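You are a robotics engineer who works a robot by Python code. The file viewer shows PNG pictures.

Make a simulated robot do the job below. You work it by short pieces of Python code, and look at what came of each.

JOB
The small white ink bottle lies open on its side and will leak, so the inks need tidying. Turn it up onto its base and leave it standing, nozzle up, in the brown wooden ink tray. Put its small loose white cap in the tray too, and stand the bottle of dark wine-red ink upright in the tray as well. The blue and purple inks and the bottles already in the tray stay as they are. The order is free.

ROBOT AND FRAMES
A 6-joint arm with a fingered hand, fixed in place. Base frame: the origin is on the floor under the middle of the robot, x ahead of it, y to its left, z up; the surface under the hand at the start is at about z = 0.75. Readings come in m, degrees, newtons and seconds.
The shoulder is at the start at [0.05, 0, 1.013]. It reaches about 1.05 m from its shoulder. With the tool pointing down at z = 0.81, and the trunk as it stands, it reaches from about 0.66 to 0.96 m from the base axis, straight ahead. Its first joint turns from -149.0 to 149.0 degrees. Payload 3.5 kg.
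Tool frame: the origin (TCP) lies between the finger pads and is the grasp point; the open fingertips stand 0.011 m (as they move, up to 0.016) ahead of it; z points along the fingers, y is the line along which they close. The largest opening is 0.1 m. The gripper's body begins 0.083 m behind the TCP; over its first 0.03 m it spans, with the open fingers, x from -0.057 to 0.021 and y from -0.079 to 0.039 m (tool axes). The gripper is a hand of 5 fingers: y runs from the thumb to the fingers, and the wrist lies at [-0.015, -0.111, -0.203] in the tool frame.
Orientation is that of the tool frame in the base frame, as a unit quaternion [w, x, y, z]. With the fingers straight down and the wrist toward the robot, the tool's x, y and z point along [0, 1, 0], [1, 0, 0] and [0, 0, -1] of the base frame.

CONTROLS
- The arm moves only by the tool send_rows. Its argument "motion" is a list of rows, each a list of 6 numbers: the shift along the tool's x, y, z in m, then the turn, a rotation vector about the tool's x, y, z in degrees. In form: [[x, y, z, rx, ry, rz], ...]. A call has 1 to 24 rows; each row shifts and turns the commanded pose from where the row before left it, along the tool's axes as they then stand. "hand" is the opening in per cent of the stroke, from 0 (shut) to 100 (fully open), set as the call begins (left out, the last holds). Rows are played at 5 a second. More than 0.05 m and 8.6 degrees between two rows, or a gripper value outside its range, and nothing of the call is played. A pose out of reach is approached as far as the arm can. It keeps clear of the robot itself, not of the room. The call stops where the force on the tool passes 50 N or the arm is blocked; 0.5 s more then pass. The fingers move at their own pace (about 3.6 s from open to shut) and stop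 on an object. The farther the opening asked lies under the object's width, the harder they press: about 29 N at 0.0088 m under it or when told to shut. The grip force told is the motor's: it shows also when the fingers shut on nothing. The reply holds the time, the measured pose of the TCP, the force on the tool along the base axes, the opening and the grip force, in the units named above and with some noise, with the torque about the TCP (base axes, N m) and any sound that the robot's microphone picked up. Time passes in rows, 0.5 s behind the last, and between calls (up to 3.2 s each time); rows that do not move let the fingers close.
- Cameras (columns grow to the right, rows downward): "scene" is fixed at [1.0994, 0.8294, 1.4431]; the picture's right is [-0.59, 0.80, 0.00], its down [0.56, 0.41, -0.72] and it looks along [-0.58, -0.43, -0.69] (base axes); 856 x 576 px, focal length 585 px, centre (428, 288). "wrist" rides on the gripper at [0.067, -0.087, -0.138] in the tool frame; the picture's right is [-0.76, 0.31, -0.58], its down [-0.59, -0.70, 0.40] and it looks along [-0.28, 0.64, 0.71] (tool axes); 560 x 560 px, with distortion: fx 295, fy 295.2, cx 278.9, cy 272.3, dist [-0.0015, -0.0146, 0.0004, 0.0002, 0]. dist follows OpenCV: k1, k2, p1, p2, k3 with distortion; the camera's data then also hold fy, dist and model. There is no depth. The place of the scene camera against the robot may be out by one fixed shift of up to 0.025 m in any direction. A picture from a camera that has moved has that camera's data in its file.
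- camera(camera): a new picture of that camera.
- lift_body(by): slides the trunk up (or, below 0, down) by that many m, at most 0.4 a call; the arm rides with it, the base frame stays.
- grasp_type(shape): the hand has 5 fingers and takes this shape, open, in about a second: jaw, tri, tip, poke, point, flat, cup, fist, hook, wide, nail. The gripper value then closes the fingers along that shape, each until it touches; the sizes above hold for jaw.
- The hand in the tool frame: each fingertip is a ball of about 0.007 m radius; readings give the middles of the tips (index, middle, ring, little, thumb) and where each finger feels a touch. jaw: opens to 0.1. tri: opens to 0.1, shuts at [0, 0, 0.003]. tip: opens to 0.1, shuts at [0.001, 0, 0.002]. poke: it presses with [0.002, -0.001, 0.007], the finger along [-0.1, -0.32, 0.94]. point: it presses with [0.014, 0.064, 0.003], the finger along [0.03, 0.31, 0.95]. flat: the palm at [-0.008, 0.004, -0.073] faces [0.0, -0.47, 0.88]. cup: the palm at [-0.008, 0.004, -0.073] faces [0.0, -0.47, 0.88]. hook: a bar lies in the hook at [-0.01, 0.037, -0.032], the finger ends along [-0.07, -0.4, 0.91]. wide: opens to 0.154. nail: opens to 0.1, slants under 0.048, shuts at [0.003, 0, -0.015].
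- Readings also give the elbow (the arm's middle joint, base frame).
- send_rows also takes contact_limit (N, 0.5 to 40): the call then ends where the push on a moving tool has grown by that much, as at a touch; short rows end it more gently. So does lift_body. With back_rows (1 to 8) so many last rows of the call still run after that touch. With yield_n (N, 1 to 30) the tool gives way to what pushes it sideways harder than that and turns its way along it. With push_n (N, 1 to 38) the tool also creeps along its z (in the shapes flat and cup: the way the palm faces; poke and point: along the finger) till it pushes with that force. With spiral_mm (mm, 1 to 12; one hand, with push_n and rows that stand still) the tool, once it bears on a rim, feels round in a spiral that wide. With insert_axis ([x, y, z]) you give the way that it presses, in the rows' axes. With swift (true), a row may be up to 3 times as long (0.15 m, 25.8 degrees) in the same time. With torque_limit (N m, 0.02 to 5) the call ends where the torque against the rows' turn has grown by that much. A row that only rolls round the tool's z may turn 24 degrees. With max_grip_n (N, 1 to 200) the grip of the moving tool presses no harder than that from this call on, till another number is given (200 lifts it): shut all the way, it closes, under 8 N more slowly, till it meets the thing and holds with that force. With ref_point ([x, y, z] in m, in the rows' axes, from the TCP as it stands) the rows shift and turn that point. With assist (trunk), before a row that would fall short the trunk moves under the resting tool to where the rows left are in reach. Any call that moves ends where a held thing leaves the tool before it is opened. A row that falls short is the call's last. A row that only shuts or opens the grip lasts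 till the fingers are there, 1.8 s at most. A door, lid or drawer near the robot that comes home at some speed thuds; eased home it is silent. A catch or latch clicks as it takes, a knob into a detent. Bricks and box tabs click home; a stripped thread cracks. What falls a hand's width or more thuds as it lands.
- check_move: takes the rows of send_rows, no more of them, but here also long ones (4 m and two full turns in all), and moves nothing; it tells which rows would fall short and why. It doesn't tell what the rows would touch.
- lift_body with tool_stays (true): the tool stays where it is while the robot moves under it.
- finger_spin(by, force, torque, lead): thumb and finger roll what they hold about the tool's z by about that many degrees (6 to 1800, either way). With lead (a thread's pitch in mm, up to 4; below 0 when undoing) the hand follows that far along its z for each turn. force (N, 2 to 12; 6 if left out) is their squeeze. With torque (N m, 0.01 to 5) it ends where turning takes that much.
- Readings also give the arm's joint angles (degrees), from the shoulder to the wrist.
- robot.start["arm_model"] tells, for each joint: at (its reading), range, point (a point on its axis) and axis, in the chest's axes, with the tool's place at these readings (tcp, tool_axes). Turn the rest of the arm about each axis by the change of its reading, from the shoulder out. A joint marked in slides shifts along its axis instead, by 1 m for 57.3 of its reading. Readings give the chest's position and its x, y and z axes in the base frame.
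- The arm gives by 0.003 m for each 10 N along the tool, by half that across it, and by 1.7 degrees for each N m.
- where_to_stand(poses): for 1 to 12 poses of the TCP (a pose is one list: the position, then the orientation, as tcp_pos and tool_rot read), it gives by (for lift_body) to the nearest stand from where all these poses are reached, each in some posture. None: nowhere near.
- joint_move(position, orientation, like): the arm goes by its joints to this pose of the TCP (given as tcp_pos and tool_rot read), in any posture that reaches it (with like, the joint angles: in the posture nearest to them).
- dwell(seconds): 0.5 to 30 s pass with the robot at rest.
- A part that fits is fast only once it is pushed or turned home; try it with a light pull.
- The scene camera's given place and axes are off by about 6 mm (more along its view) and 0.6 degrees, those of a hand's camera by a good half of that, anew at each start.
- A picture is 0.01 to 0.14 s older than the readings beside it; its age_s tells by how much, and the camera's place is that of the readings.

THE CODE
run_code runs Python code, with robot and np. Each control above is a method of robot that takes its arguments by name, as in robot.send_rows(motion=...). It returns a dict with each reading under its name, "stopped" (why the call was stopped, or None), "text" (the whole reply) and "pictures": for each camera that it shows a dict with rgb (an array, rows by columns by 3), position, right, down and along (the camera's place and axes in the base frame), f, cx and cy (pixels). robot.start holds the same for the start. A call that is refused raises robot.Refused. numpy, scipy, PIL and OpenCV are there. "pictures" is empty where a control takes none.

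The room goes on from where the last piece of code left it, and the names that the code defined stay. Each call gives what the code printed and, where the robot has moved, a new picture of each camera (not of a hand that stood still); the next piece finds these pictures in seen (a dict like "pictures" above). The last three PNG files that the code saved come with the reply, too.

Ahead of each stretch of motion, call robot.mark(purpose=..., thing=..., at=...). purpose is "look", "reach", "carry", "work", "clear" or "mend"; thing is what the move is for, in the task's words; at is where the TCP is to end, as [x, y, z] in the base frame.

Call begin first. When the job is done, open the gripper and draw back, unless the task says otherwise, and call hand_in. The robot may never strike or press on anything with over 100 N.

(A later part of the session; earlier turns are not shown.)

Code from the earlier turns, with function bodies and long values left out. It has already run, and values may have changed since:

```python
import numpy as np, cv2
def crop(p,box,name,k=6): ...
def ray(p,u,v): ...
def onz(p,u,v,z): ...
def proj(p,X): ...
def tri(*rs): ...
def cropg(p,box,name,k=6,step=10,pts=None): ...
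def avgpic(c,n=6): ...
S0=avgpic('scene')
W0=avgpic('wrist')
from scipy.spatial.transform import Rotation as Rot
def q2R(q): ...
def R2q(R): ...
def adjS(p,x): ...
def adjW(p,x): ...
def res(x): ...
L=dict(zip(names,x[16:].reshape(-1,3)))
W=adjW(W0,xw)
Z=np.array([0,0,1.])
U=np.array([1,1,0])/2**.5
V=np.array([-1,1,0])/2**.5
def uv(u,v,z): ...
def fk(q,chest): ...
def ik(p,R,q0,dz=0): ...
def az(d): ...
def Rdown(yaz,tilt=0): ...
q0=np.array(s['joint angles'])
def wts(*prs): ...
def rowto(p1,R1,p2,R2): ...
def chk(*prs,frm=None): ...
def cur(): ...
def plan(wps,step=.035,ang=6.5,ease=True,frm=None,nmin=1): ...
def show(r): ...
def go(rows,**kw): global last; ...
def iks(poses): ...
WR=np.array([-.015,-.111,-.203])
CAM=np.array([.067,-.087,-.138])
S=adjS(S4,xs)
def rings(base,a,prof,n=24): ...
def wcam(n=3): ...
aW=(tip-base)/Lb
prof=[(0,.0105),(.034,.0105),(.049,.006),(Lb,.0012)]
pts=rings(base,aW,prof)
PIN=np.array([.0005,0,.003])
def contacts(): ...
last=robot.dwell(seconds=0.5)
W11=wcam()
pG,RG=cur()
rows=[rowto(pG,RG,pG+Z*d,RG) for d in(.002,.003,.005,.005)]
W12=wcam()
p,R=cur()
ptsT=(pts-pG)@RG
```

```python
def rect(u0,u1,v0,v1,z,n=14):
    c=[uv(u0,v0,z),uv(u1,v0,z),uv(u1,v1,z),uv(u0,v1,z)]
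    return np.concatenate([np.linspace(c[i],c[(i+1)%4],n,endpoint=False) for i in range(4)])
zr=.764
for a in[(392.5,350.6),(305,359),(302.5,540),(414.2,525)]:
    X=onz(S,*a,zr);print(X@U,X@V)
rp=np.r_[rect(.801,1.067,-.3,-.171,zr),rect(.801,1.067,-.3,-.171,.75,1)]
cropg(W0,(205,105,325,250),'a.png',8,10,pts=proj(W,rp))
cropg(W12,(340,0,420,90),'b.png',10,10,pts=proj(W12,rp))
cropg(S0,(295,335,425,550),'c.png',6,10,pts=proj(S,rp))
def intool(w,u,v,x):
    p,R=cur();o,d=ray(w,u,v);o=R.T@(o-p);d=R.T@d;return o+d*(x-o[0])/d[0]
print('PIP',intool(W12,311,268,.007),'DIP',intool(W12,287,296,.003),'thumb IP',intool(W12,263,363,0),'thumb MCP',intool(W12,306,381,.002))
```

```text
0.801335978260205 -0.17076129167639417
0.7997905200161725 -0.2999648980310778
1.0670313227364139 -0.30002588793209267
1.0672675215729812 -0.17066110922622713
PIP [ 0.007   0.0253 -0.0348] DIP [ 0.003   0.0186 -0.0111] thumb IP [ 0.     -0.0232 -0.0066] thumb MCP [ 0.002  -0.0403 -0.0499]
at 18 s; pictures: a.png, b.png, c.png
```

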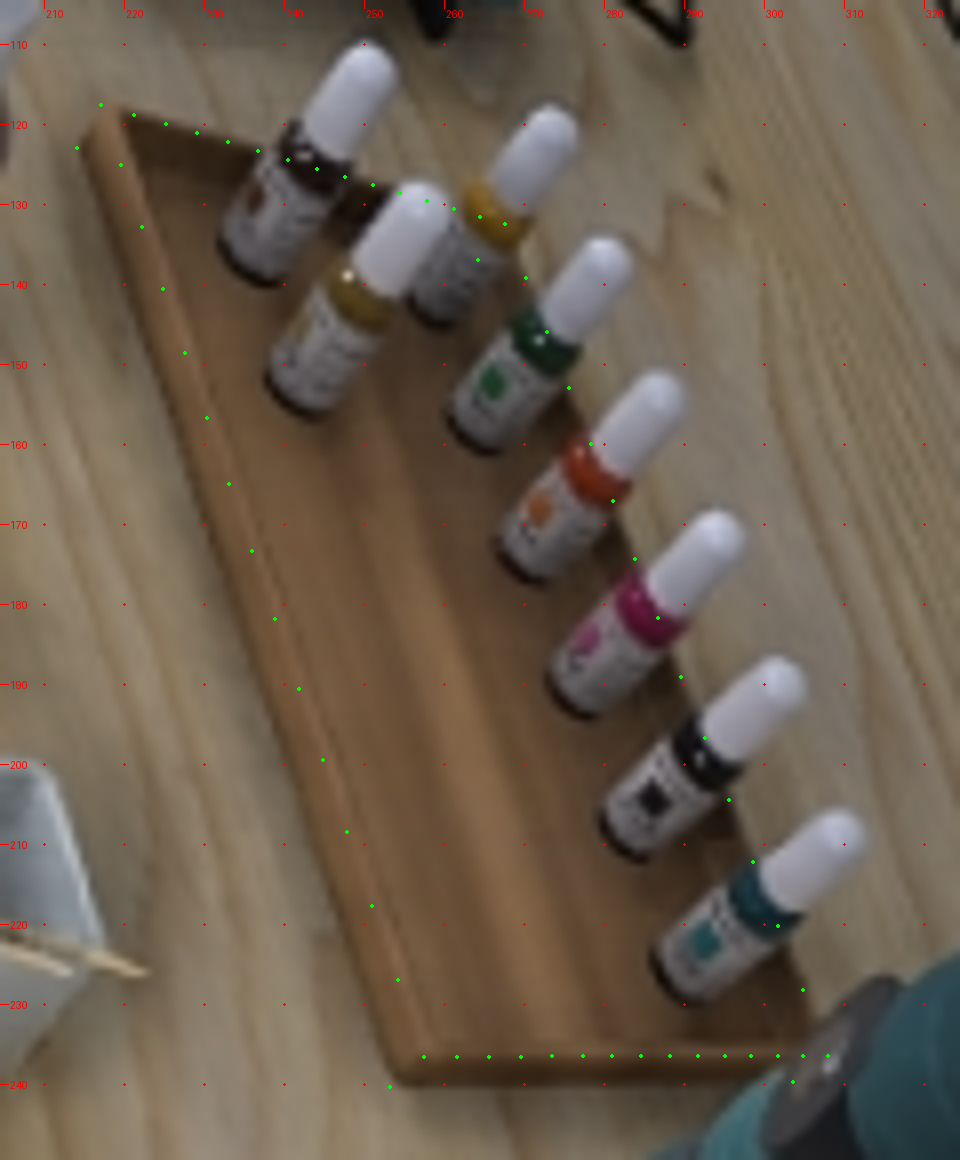

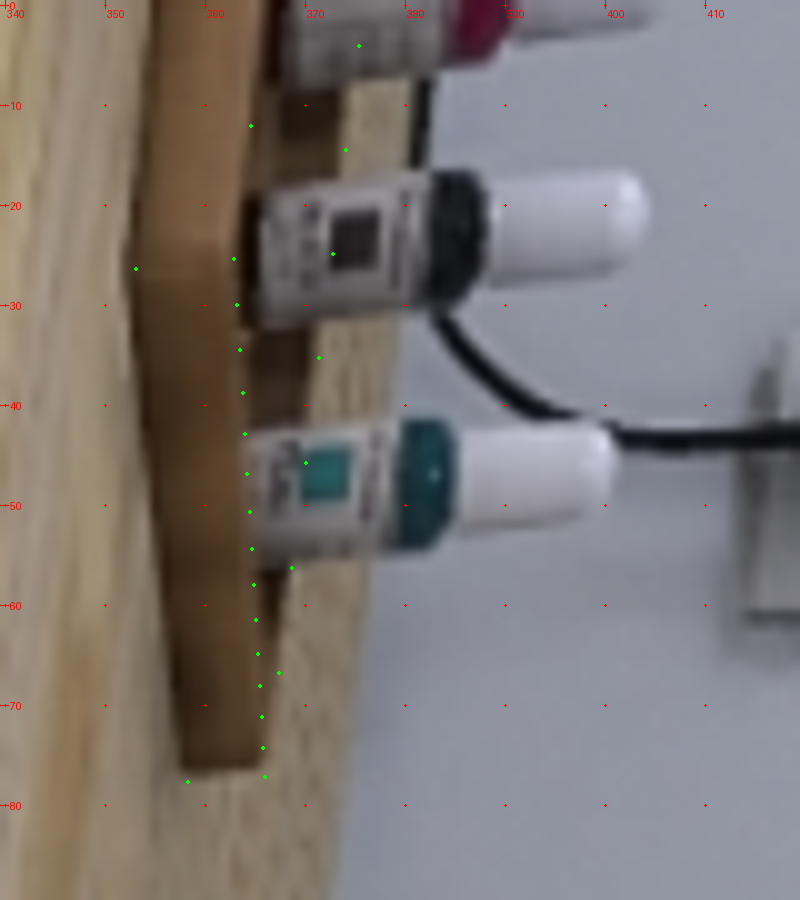

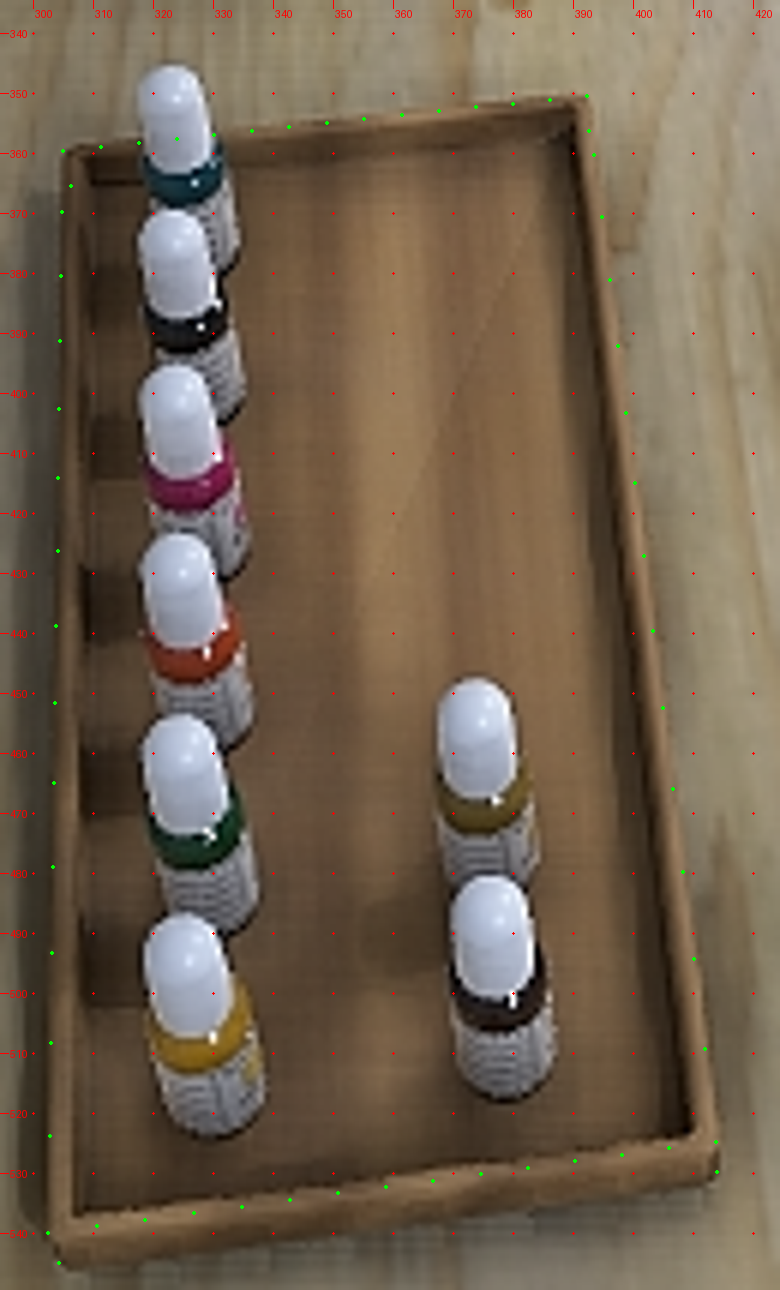

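```python
def chain(*pr,n=8):
    pr=np.array(pr,float);return np.concatenate([np.linspace(pr[i],pr[i+1],max(2,int(np.linalg.norm(pr[i,:3]-pr[i+1,:3])/.004))) for i in range(len(pr)-1)])
HB=(-.015,-.052,-.125,.03)
HAND={'index':chain((.0005,.0236,.0038,.007),(.003,.027,-.011,.008),(.007,.033,-.035,.009),(.012,.028,-.078,.011)),
'middle':chain((-.009,-.0126,-.032,.007),(-.009,0,-.023,.008),(-.009,.025,-.028,.009),(-.009,.029,-.076,.011)),
'ring':chain((-.024,-.017,-.041,.007),(-.026,-.006,-.03,.008),(-.028,.018,-.036,.009),(-.028,.024,-.08,.011)),
'little':chain((-.033,-.016,-.048,.007),(-.037,-.005,-.042,.008),(-.043,.015,-.05,.008),(-.047,.018,-.085,.011)),
'thumb':chain((0,-.023,.003,.009),(0,-.032,-.008,.01),(.002,-.042,-.05,.013),(.005,-.03,-.09,.018)),
'palm':np.r_[chain((.012,.028,-.078,.012),HB),chain((-.047,.018,-.085,.012),HB),chain((-.018,.026,-.08,.012),HB),chain((-.047,.018,-.085,.012),(-.042,-.03,-.108,.016))],
'wrist':chain(HB,(*WR,.045)),'cam':chain((*CAM,.015),(*(CAM+[.005,-.012,-.013]),.024))}
def vert(P,z0,z1,r): return chain((P[0],P[1],z0,r),(P[0],P[1],z1,r))
OBS={k:np.r_[vert(L[k],.76,L[k][2]-.026,.0105),vert(L[k],L[k][2]-.026,L[k][2],.008)] for k in('wine','purple','blue','teal','black','pink','orange','green','yellow','olive','brown')}
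OBS['spray']=np.r_[vert(L['spray'],.76,.83,.02),vert(L['spray'],.83,.875,.012)]
OBS['rim']=np.c_[rect(.8035,1.0645,-.2975,-.1735,.7615,60),np.full(240,.003)]
OBS['box']=np.c_[rect(.805,.845,-.077,-.013,.793,16),np.full(64,.004)]
OBS['picks']=np.concatenate([chain((*uv(.785,v,.823),.002),(*uv(.805,v,.795),.002)) for v in(-.067,-.053,-.039,-.025)])
OBS['glass']=vert([.4986,.6735],.77,.80,.04)
OBS['mould']=np.concatenate([chain((*(np.array([.3077,.3469,.761])+t*np.array([.098,.04,0])),.005),(*(np.array([.2414,.506,.761])+t*np.array([.098,.04,0])),.005)) for t in np.linspace(0,1,12)])
def clear(p,R,skip=(),extra=None,top=3):
    out=[];H=dict(HAND)
    if extra is not None:H['held']=extra
    Hw={k:np.c_[p+h[:,:3]@R.T,h[:,3]] for k,h in H.items()}
    w=p+R@WR;sh=np.array([.05,0,last['chest position'][2]]);d=(sh-w)/np.linalg.norm(sh-w)
    Hw['boom']=chain((*w,.04),(*(w+d*.09),.055),(*(w+d*.35),.065))[::3]
    for k,h in Hw.items():
        if k!='held':out.append((round(float((h[:,2]-h[:,3]).min()-.75),4),k,'table'))
        for n,o in OBS.items():
            if n in skip:continue
            out.append((round(float((np.linalg.norm(h[:,None,:3]-o[None,:,:3],axis=2)-h[:,None,3]-o[None,:,3]).min()),4),k,n))
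    return sorted(out)[:top]
for u0 in(.87,.92,.945):
  for ya in(-45,-55,-65):
    p,R=uv(u0,-.207,.78),Rdown(ya,-45);print(u0,ya,clear(p,R),ik(p+Z*.07,R,q0,.147).round())
for ya,t in((-45,0),(-45,15),(-20,15),(0,20),(20,30),(-60,0),(135,0),(110,0)):
    p,R=np.array([.377,.3093,.803]),Rdown(ya,t);print('wine',ya,t,clear(p,R,('wine',)),ik(p,R,q0,.147).round(1),ik(p+Z*.07,R,q0,.147)[3].round(1))
```

```text
0.87 -45 [(0.0075, 'thumb', 'rim'), (0.0123, 'little', 'rim'), (0.0143, 'index', 'teal')] [-40.  75.   0.  13. -55. -42. 132.]
0.87 -55 [(0.0079, 'thumb', 'rim'), (0.0122, 'little', 'rim'), (0.0175, 'index', 'teal')] [-42.  76.   0.  14. -57. -52. 140.]
0.87 -65 [(0.0088, 'thumb', 'rim'), (0.0124, 'little', 'rim'), (0.0147, 'ring', 'rim')] [-44.  76.   0.  15. -58. -62. 147.]
0.92 -45 [(0.0075, 'thumb', 'rim'), (0.0146, 'index', 'pink'), (0.0151, 'middle', 'black')] [-40.  76.   0.  16. -54. -43. 131.]
0.92 -55 [(0.0079, 'thumb', 'rim'), (0.0173, 'index', 'pink'), (0.0181, 'little', 'rim')] [-42.  77.   0.  17. -57. -53. 139.]
0.92 -65 [(0.0087, 'thumb', 'rim'), (0.0131, 'little', 'rim'), (0.0147, 'ring', 'rim')] [-44.  77.   0.  18. -58. -63. 146.]
0.945 -45 [(0.0075, 'thumb', 'rim'), (0.0123, 'index', 'pink'), (0.0164, 'palm', 'black')] [-40.  77.   0.  17. -54. -44. 130.]
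0.945 -55 [(0.0079, 'thumb', 'rim'), (0.0155, 'index', 'pink'), (0.018, 'little', 'rim')] [-42.  77.   0.  18. -56. -53. 139.]
0.945 -65 [(0.0087, 'thumb', 'rim'), (0.0131, 'little', 'rim'), (0.0148, 'ring', 'rim')] [-44.  78.   0.  20. -58. -63. 146.]
wine -45 0 [(0.0143, 'ring', 'purple'), (0.02, 'middle', 'purple'), (0.0209, 'ring', 'blue')] [-57.7  70.9   0.   -0.4 -36.3 -82.2 111.5] -1.5
wine -45 15 [(0.0242, 'ring', 'purple'), (0.0246, 'index', 'purple'), (0.0268, 'middle', 'purple')] [-56.4  72.4   0.    2.4 -33.4 -94.2 100.4] 1.5
wine -20 15 [(0.0229, 'thumb', 'blue'), (0.0241, 'ring', 'purple'), (0.0293, 'middle', 'purple')] [-58.4  70.7   0.   -0.2 -39.9 -79.7  84. ] -1.2
wine 0 20 [(0.013, 'thumb', 'blue'), (0.0251, 'thumb', 'purple'), (0.0259, 'ring', 'purple')] [-59.3  69.1   0.   -1.5 -44.2 -70.4  68.6] -2.7
wine 20 30 [(0.006, 'thumb', 'blue'), (0.0166, 'thumb', 'purple'), (0.0313, 'ring', 'purple')] [-61.5  66.6   0.   -2.3 -51.2 -63.5  54.1] -3.6
wine -60 0 [(0.0146, 'ring', 'purple'), (0.0155, 'middle', 'purple'), (0.0194, 'index', 'purple')] [-57.   72.    0.    1.1 -32.4 -90.7 122.1] 0.1
wine 135 0 [(0.023, 'thumb', 'purple'), (0.0328, 'index', 'blue'), (0.0391, 'middle', 'purple')] [ -30.1   72.2    0.     1.5   35.7  -84.5 -112.5] 0.5
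wine 110 0 [(0.0099, 'thumb', 'purple'), (0.0347, 'middle', 'purple'), (0.0409, 'thumb', 'blue')] [-28.9  70.4   0.   -1.1  39.5 -69.1 -95.2] -2.2
at 18 s; pictures: none, as the robot has not moved
```

```python
aT=RG.T@aW;print(aT)
heldW=chain((*(PIN-aT*.014),.011),(*(PIN+aT*.028),.008))
Rp=Rdown(-55,-45)
rows,poses=plan([([.25,.395,.825],Rdown(-5,30)),([.50,.44,.875],Rdown(-30,-15)),(uv(.88,-.2,.865),Rdown(-53,-44)),(uv(.94,-.208,.825),Rp)],step=.034)
print(len(rows),robot.check_move(motion=rows[:24])['text'])
for (p,R),q in zip(poses,iks(poses)): print(p,proj(S,p+R@WR).round(),q.round(),clear(p,R,extra=heldW,top=1))
```

```text
[ 0.7096 -0.0037 -0.7046]
23 every row is in reach
fingertips at the last pose, as now bent (base frame): [[0.822, 0.504, 0.824], [0.773, 0.508, 0.849], [0.759, 0.502, 0.845], [0.75, 0.494, 0.844], [0.805, 0.529, 0.824]]
[0.2109 0.3804 0.7738] [624. 112.] [ -84.   66.    0.    5.  -41. -104.   74.] [(0.0128, 'thumb', 'table')]
[0.2155 0.3825 0.7824] [622. 106.] [ -83.   67.    0.    5.  -41. -103.   74.] [(0.0213, 'thumb', 'table')]
[0.2264 0.3871 0.801 ] [620.  92.] [ -82.   70.    0.    4.  -41. -101.   75.] [(0.0397, 'thumb', 'table')]
[0.2441 0.3932 0.8211] [614.  77.] [-80.  72.   0.   3. -40. -98.  77.] [(0.0483, 'index', 'mould')]
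[0.2659 0.3992 0.8325] [605.  69.] [-77.  74.   0.   2. -40. -94.  79.] [(0.0528, 'held', 'mould')]
[0.2906 0.4048 0.8419] [595.  63.] [-74.  76.   0.   2. -40. -90.  81.] [(0.056, 'held', 'mould')]
[0.3174 0.41   0.85  ] [584.  60.] [-71.  77.   0.   2. -39. -87.  83.] [(0.0629, 'held', 'mould')]
[0.3461 0.4152 0.8571] [573.  58.] [-67.  78.   0.   2. -39. -83.  86.] [(0.0689, 'held', 'mould')]
[0.3765 0.4202 0.8633] [561.  58.] [-64.  79.   0.   2. -38. -79.  88.] [(0.074, 'held', 'mould')]
[0.4086 0.4254 0.8683] [549.  61.] [-61.  80.   0.   2. -38. -76.  91.] [(0.0788, 'held', 'mould')]
[0.4411 0.4305 0.8721] [538.  65.] [-58.  80.   0.   3. -38. -72.  94.] [(0.0906, 'held', 'mould')]
[0.4738 0.4357 0.8744] [527.  72.] [-56.  80.   0.   3. -38. -69.  98.] [(0.109, 'held', 'mould')]
[0.5065 0.4411 0.875 ] [518.  80.] [-53.  80.   0.   4. -39. -66. 101.] [(0.1091, 'index', 'picks')]
[0.5393 0.4457 0.8748] [509.  91.] [-51.  80.   0.   5. -41. -63. 105.] [(0.0867, 'held', 'picks')]
[0.5722 0.4496 0.8744] [500. 103.] [-50.  79.   0.   6. -43. -60. 110.] [(0.0645, 'held', 'picks')]
[0.6052 0.4533 0.8738] [492. 115.] [-48.  79.   0.   7. -45. -58. 115.] [(0.052, 'thumb', 'picks')]
[0.6381 0.457  0.8728] [484. 129.] [-47.  78.   0.   8. -48. -56. 120.] [(0.0501, 'thumb', 'picks')]
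[0.6709 0.4612 0.8715] [477. 144.] [-45.  78.   0.  10. -50. -54. 126.] [(0.0622, 'thumb', 'picks')]
[0.7036 0.4662 0.8699] [470. 160.] [-44.  77.   0.  11. -53. -53. 130.] [(0.0777, 'index', 'teal')]
[0.736  0.4729 0.8676] [464. 177.] [-43.  77.   0.  13. -54. -53. 134.] [(0.064, 'index', 'black')]
[0.7676 0.4823 0.8643] [459. 195.] [-42.  77.   0.  14. -55. -52. 137.] [(0.0495, 'index', 'black')]
[0.7914 0.4981 0.8481] [460. 220.] [-42.  76.   0.  16. -56. -52. 139.] [(0.0333, 'index', 'pink')]
[0.8054 0.5113 0.8323] [463. 239.] [-42.  76.   0.  18. -57. -52. 140.] [(0.0273, 'index', 'pink')]
[0.8118 0.5176 0.825 ] [464. 249.] [-42.  75.   0.  18. -58. -52. 141.] [(0.0259, 'index', 'orange')]
at 18 s; pictures: scene, wrist
```

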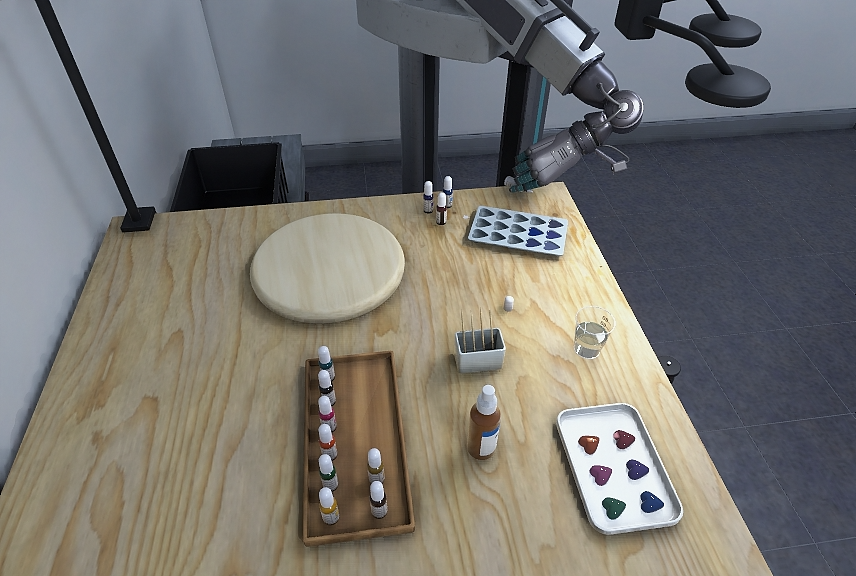

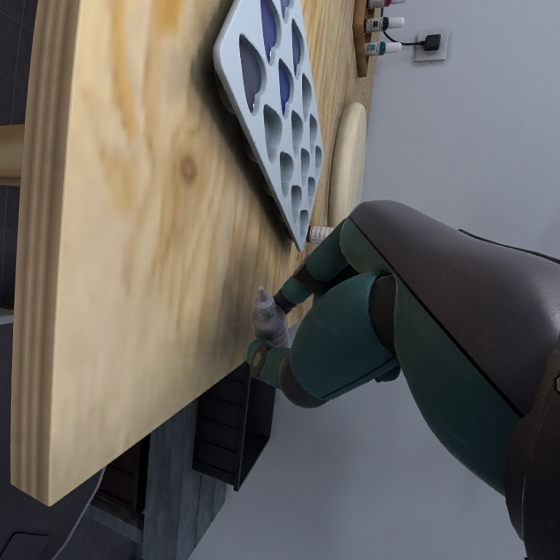

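```python
robot.mark(purpose='carry',thing='small white ink bottle',at=[float(v) for v in uv(.945,-.209,.78)])
r=go(rows)
W13=wcam();S13=avgpic('scene',4)
p,R=cur()
cropg(W13,(220,270,340,410),'a.png',8,10,pts=proj(W13,p+ptsT@R.T))
c=proj(S,p).astype(int)
cropg(S13,(c[0]-60,c[1]-50,c[0]+50,c[1]+60),'b.png',10,10,pts=proj(S,np.r_[p+ptsT@R.T,p+np.array(last['fingertips'])@R.T]))
```

```text
time_s: 23.5
tcp_pos: [0.8105, 0.5155, 0.8262]
tool_rot: [-0.115, 0.881, 0.277, 0.366]
force: [0.3, 0.0, 0.4]
ft_torque: [-0.04, -0.04, -0.04]
width: 0.0149
grasp_force: 3.0
shape: tip
fingertips: [[0.0012, 0.0176, 0.0027], [-0.0077, -0.0148, -0.0434], [-0.0229, -0.0193, -0.0511], [-0.033, -0.0164, -0.058], [-0.0002, -0.0148, 0.0033]]
touch: [[0.0015, 0.0115, 0.0029], -, -, -, [0.0, -0.0076, 0.0035]]
joint angles: [-42.1, 75.4, 0.0, 18.1, -57.5, -52.2, 140.9]
elbow: [0.5495, 0.4525, 0.9844]
joints allow a turn about the tool's z of: [20.0, -70.0]
trunk travel left (down, up): [-0.656, 0.054]
chest position: [-0.0007, 0.0026, 1.1615]
chest axes: [[1.0, 0.0, 0.0005], [0.0, 1.0, -0.0018], [-0.0005, 0.0018, 1.0]]
at 23 s; pictures: scene, wrist, a.png, b.png
```

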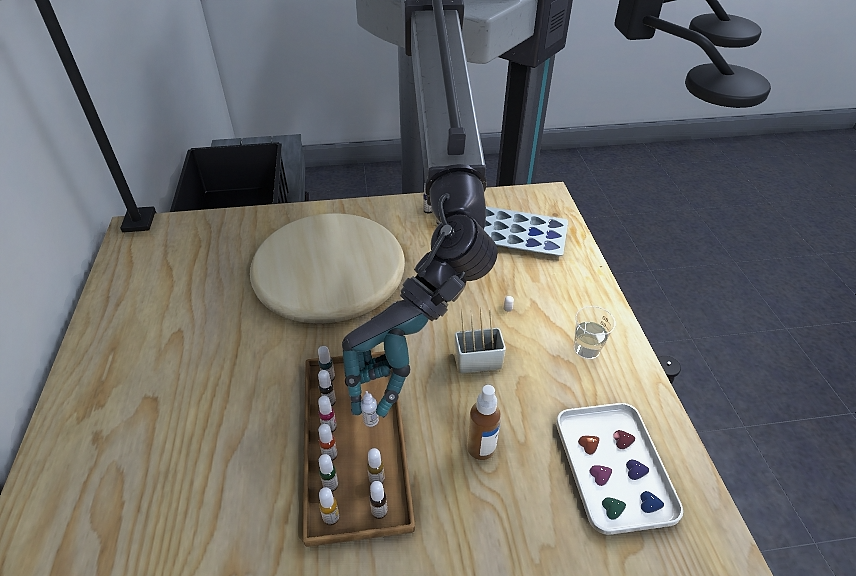

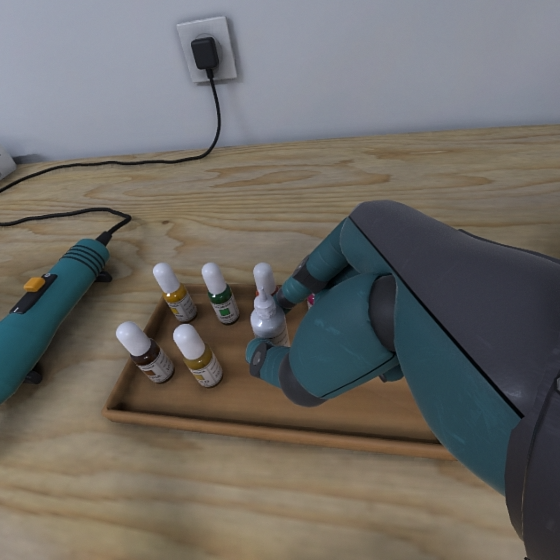

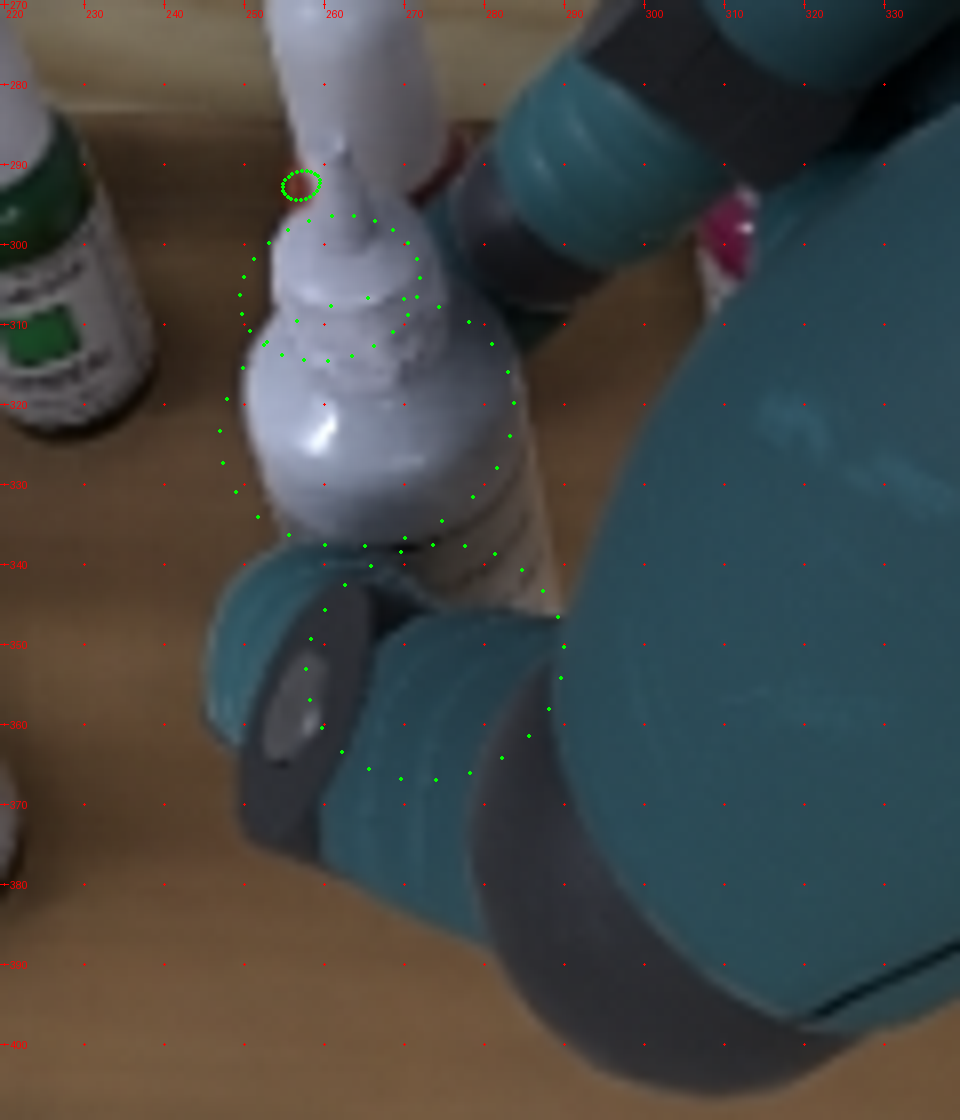

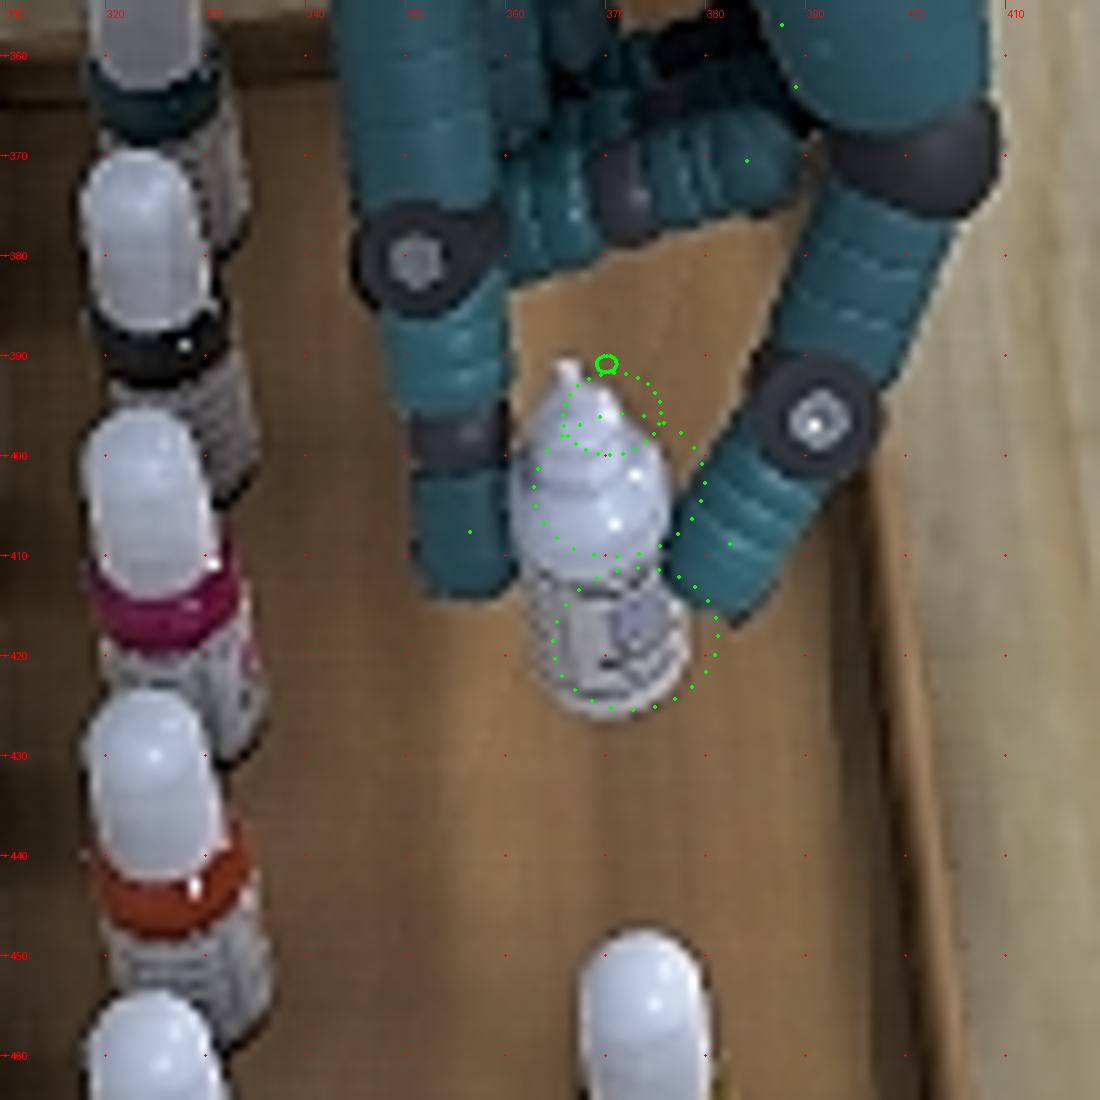

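```python
p,R=cur()
tp,e=tri(ray(S,366.3,391.3),ray(W13,261.5,287));print(tp,e)
mid=p+R@np.array([.0007,.002,.0032]);a1=(tp-mid)/np.linalg.norm(tp-mid);print('via pinch',np.degrees([a1@U,a1@V]),np.linalg.norm(tp-mid))
bs=onz(S,370.4,419.3,tp[2]-.0594);a2=(tp-bs)/np.linalg.norm(tp-bs);print('via scene',np.degrees([a2@U,a2@V]),bs,bs-p,proj(W13,bs))
a3=R@aT;print('nominal',np.degrees([a3@U,a3@V]))
cropg(W13,(90,240,330,440),'a.png',5,20,pts=proj(W13,np.r_[[L[k] for k in('olive','brown','yellow','green','orange')],rp,rings(bs,a2,prof),rings(np.r_[L['olive'][:2],.755],Z,[(0,.01)])]))
```

```text
[0.8134 0.5136 0.8587] [np.float64(0.0001411579572153973), np.float64(0.00014115795721547007)]
via pinch [-2.807 -1.629] 0.034276364604998055
via scene [-1.0294 -1.0681] [0.8134 0.5151 0.7993] [ 0.0029 -0.0004 -0.0269] [274.6493 348.041 ]
nominal [0.1265 0.2017]
at 23 s; pictures: a.png
```

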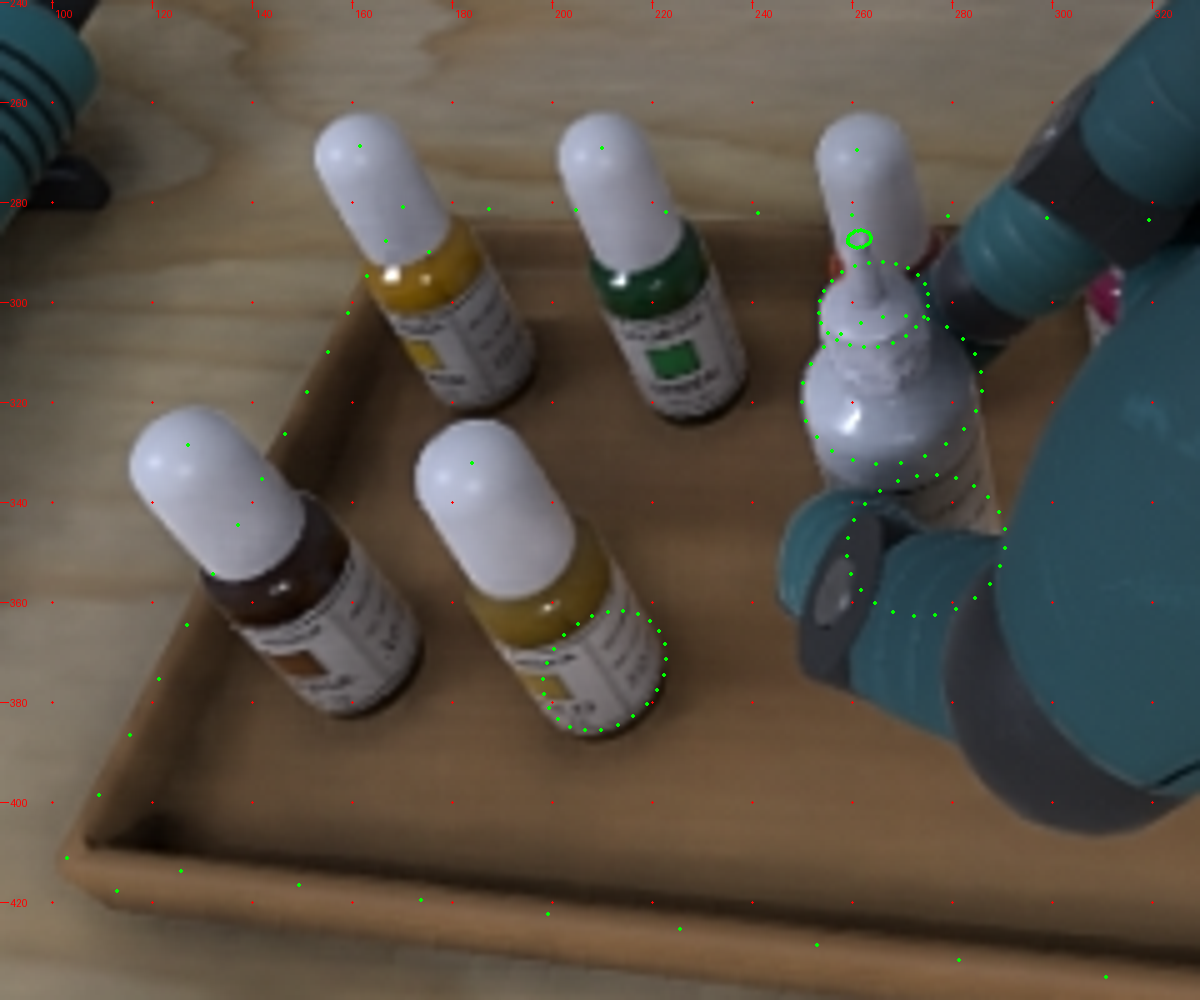

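```python
ax=np.cross(a2,Z);Rp=Rot.from_rotvec(ax).as_matrix()@R
pw=uv(.946,-.208,.787)
rows,poses=plan([(pw,Rp)],step=.012)
rows+=[rowto(pw,Rp,pw-Z*.0012,Rp)]*7
print(robot.check_move(motion=rows)['text'])
r=go(rows,contact_limit=1.5)
W14=wcam();S14=avgpic('scene',4)
p2,R2=cur();ptsT=(rings(bs,a2,prof)-p)@R
c=proj(S,p2).astype(int)
cropg(S14,(c[0]-60,c[1]-50,c[0]+50,c[1]+60),'b.png',10,10,pts=proj(S,p2+ptsT@R2.T))
cropg(W14,(220,270,340,410),'a.png',8,10,pts=proj(W14,p2+ptsT@R2.T))
```

```text
would fall short: row 5 (row 5: joint 3 at its end (1 is at the shoulder); short by 0.003 m and 0.0 degrees; the last pose is in reach with the trunk moved by -0.05 m; with assist the robot looks for a place from which the rows are in reach)
fingertips at the last pose, as now bent (base frame): [[0.829, 0.51, 0.778], [0.779, 0.515, 0.804], [0.763, 0.509, 0.799], [0.754, 0.5, 0.797], [0.811, 0.535, 0.776]]
time_s: 25.9
tcp_pos: [0.8157, 0.5225, 0.7864]
tool_rot: [-0.105, 0.881, 0.282, 0.365]
force: [-0.2, -0.3, -0.2]
ft_torque: [-0.01, 0.02, 0.0]
width: 0.0152
grasp_force: 3.2
shape: tip
fingertips: [[0.0008, 0.016, 0.0033], [-0.0078, -0.0147, -0.0422], [-0.023, -0.0188, -0.0491], [-0.0327, -0.0167, -0.0569], [-0.0007, -0.0136, 0.0029]]
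touch: [[0.0016, 0.0116, 0.0032], -, -, -, [-0.0006, -0.0079, 0.0034]]
joint angles: [-42.4, 72.8, 0.0, 19.2, -60.0, -51.7, 143.3]
elbow: [0.5549, 0.461, 0.9502]
out of reach, approached as far as the arm can: row 6 (row 6: joint 3 at its end (1 is at the shoulder); short by 0.003 m and 0.0 degrees)
joints allow a turn about the tool's z of: [0.0, -70.0]
trunk travel left (down, up): [-0.656, 0.054]
chest position: [-0.0007, 0.0026, 1.1615]
chest axes: [[1.0, 0.0, 0.0005], [0.0, 1.0, -0.0018], [-0.0005, 0.0018, 1.0]]
at 26 s; pictures: scene, wrist, b.png, a.png
```

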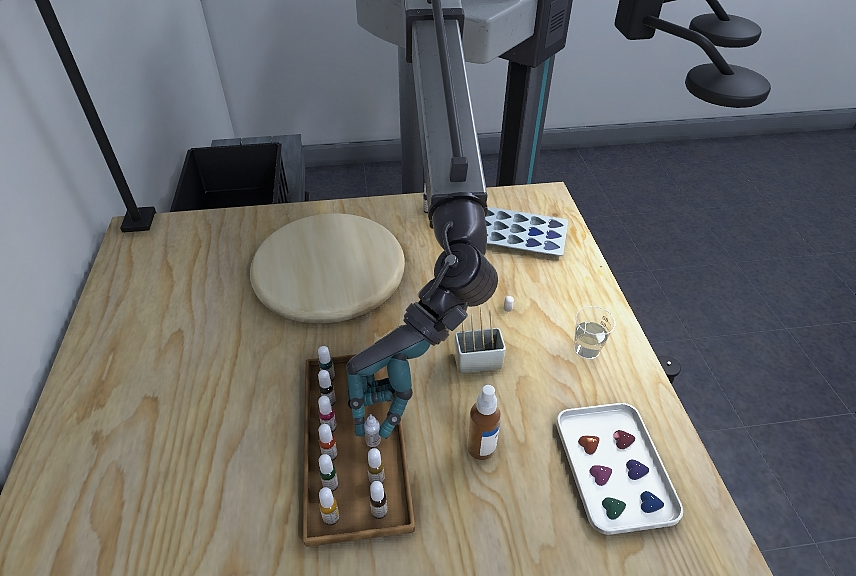

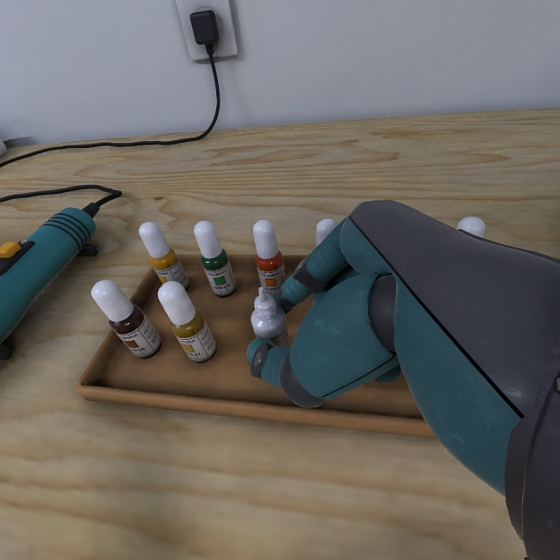

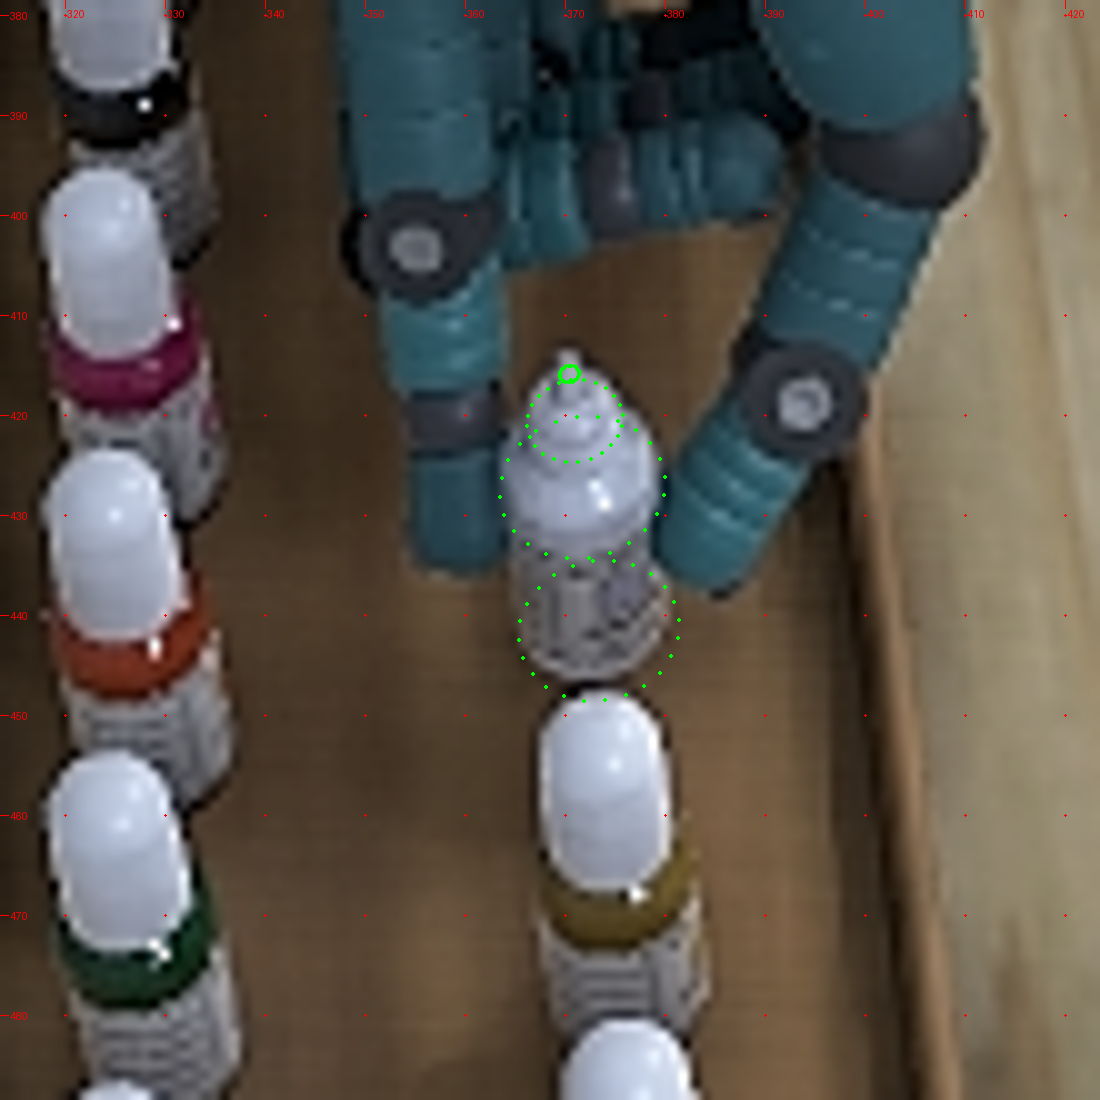

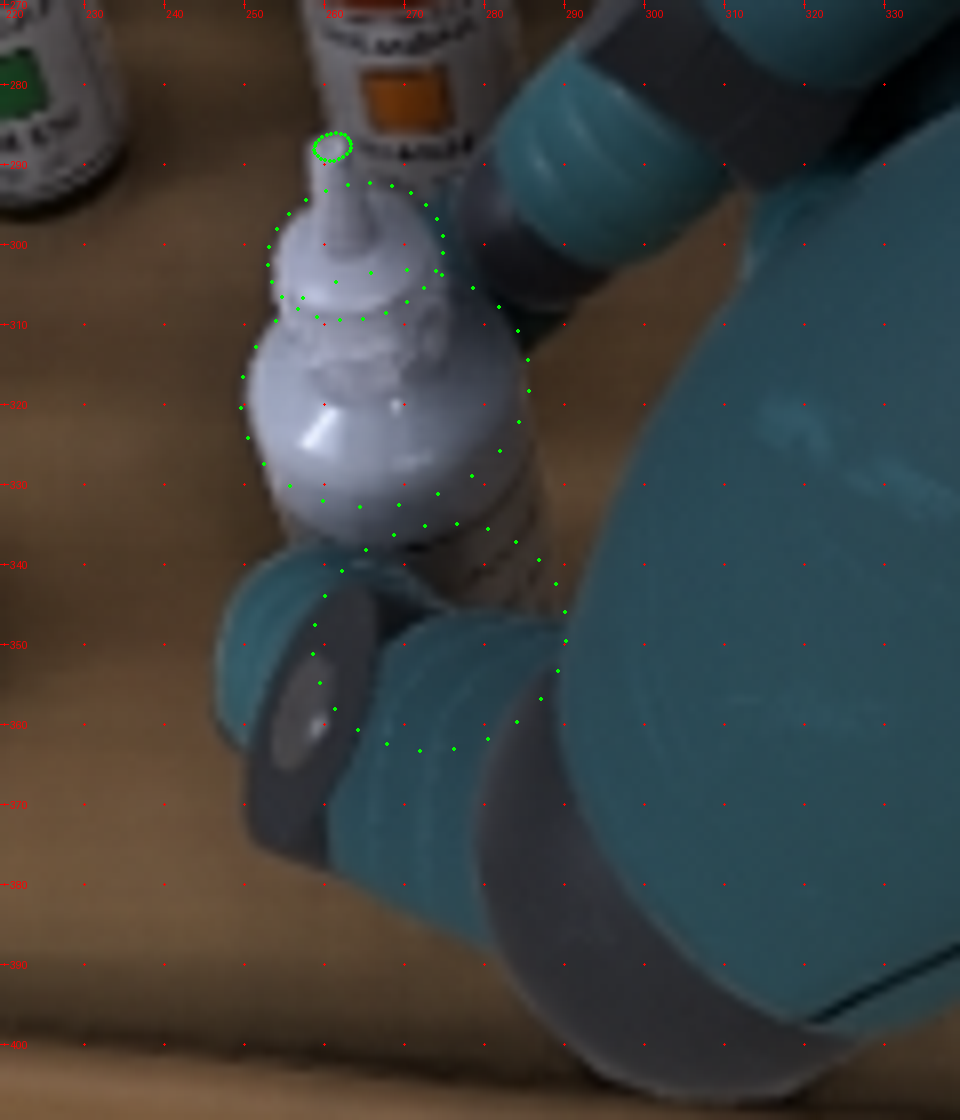

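```python
p,R=cur()
rows=[rowto(p,R,p-U*.004-Z*.001,R),rowto(p,R,p-U*.003-Z*.0012,R)]+[rowto(p,R,p-Z*.001,R)]*7
c=robot.check_move(motion=rows)['text'];print(c,(p+np.array(last['fingertips'])@R.T)[0]);assert 'every row' in c
r=go(rows,contact_limit=1.5)
W14=wcam();S14=avgpic('scene',4)
p2,R2=cur()
c=proj(S,p2).astype(int)
cropg(S14,(c[0]-60,c[1]-50,c[0]+50,c[1]+60),'b.png',10,10,pts=proj(S,p2+ptsT@R2.T))
cropg(W14,(220,270,340,410),'a.png',8,10,pts=proj(W14,p2+ptsT@R2.T))
```

```text
every row is in reach
fingertips at the last pose, as now bent (base frame): [[0.823, 0.504, 0.776], [0.772, 0.508, 0.802], [0.757, 0.503, 0.796], [0.749, 0.494, 0.796], [0.803, 0.528, 0.774]] [0.8273 0.511  0.7849]
time_s: 28.0
tcp_pos: [0.8103, 0.5168, 0.7814]
tool_rot: [-0.105, 0.881, 0.281, 0.365]
force: [-0.7, 0.5, 1.7]
ft_torque: [0.03, -0.02, 0.02]
width: 0.0157
grasp_force: 2.7
shape: tip
fingertips: [[0.0008, 0.016, 0.0033], [-0.0078, -0.0147, -0.0422], [-0.023, -0.0188, -0.0491], [-0.0327, -0.0167, -0.0569], [0.0011, -0.0137, 0.0028]]
touch: [[0.001, 0.0117, 0.0034], -, -, -, [-0.0003, -0.008, 0.0034]]
joint angles: [-42.3, 72.2, 0.0, 19.0, -60.4, -51.3, 143.9]
elbow: [0.5483, 0.4533, 0.9428]
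joints allow a turn about the tool's z of: [0.0, -70.0]
trunk travel left (down, up): [-0.656, 0.054]
chest position: [-0.0009, 0.0025, 1.1615]
chest axes: [[1.0, 0.0, 0.0007], [0.0, 1.0, -0.0017], [-0.0007, 0.0017, 1.0]]
stopped in row 8: the force on the tool changed by as much as was asked; the commanded pose now lies on the row's line, as far along as the tool got
at 28 s; pictures: scene, wrist, b.png, a.png
```

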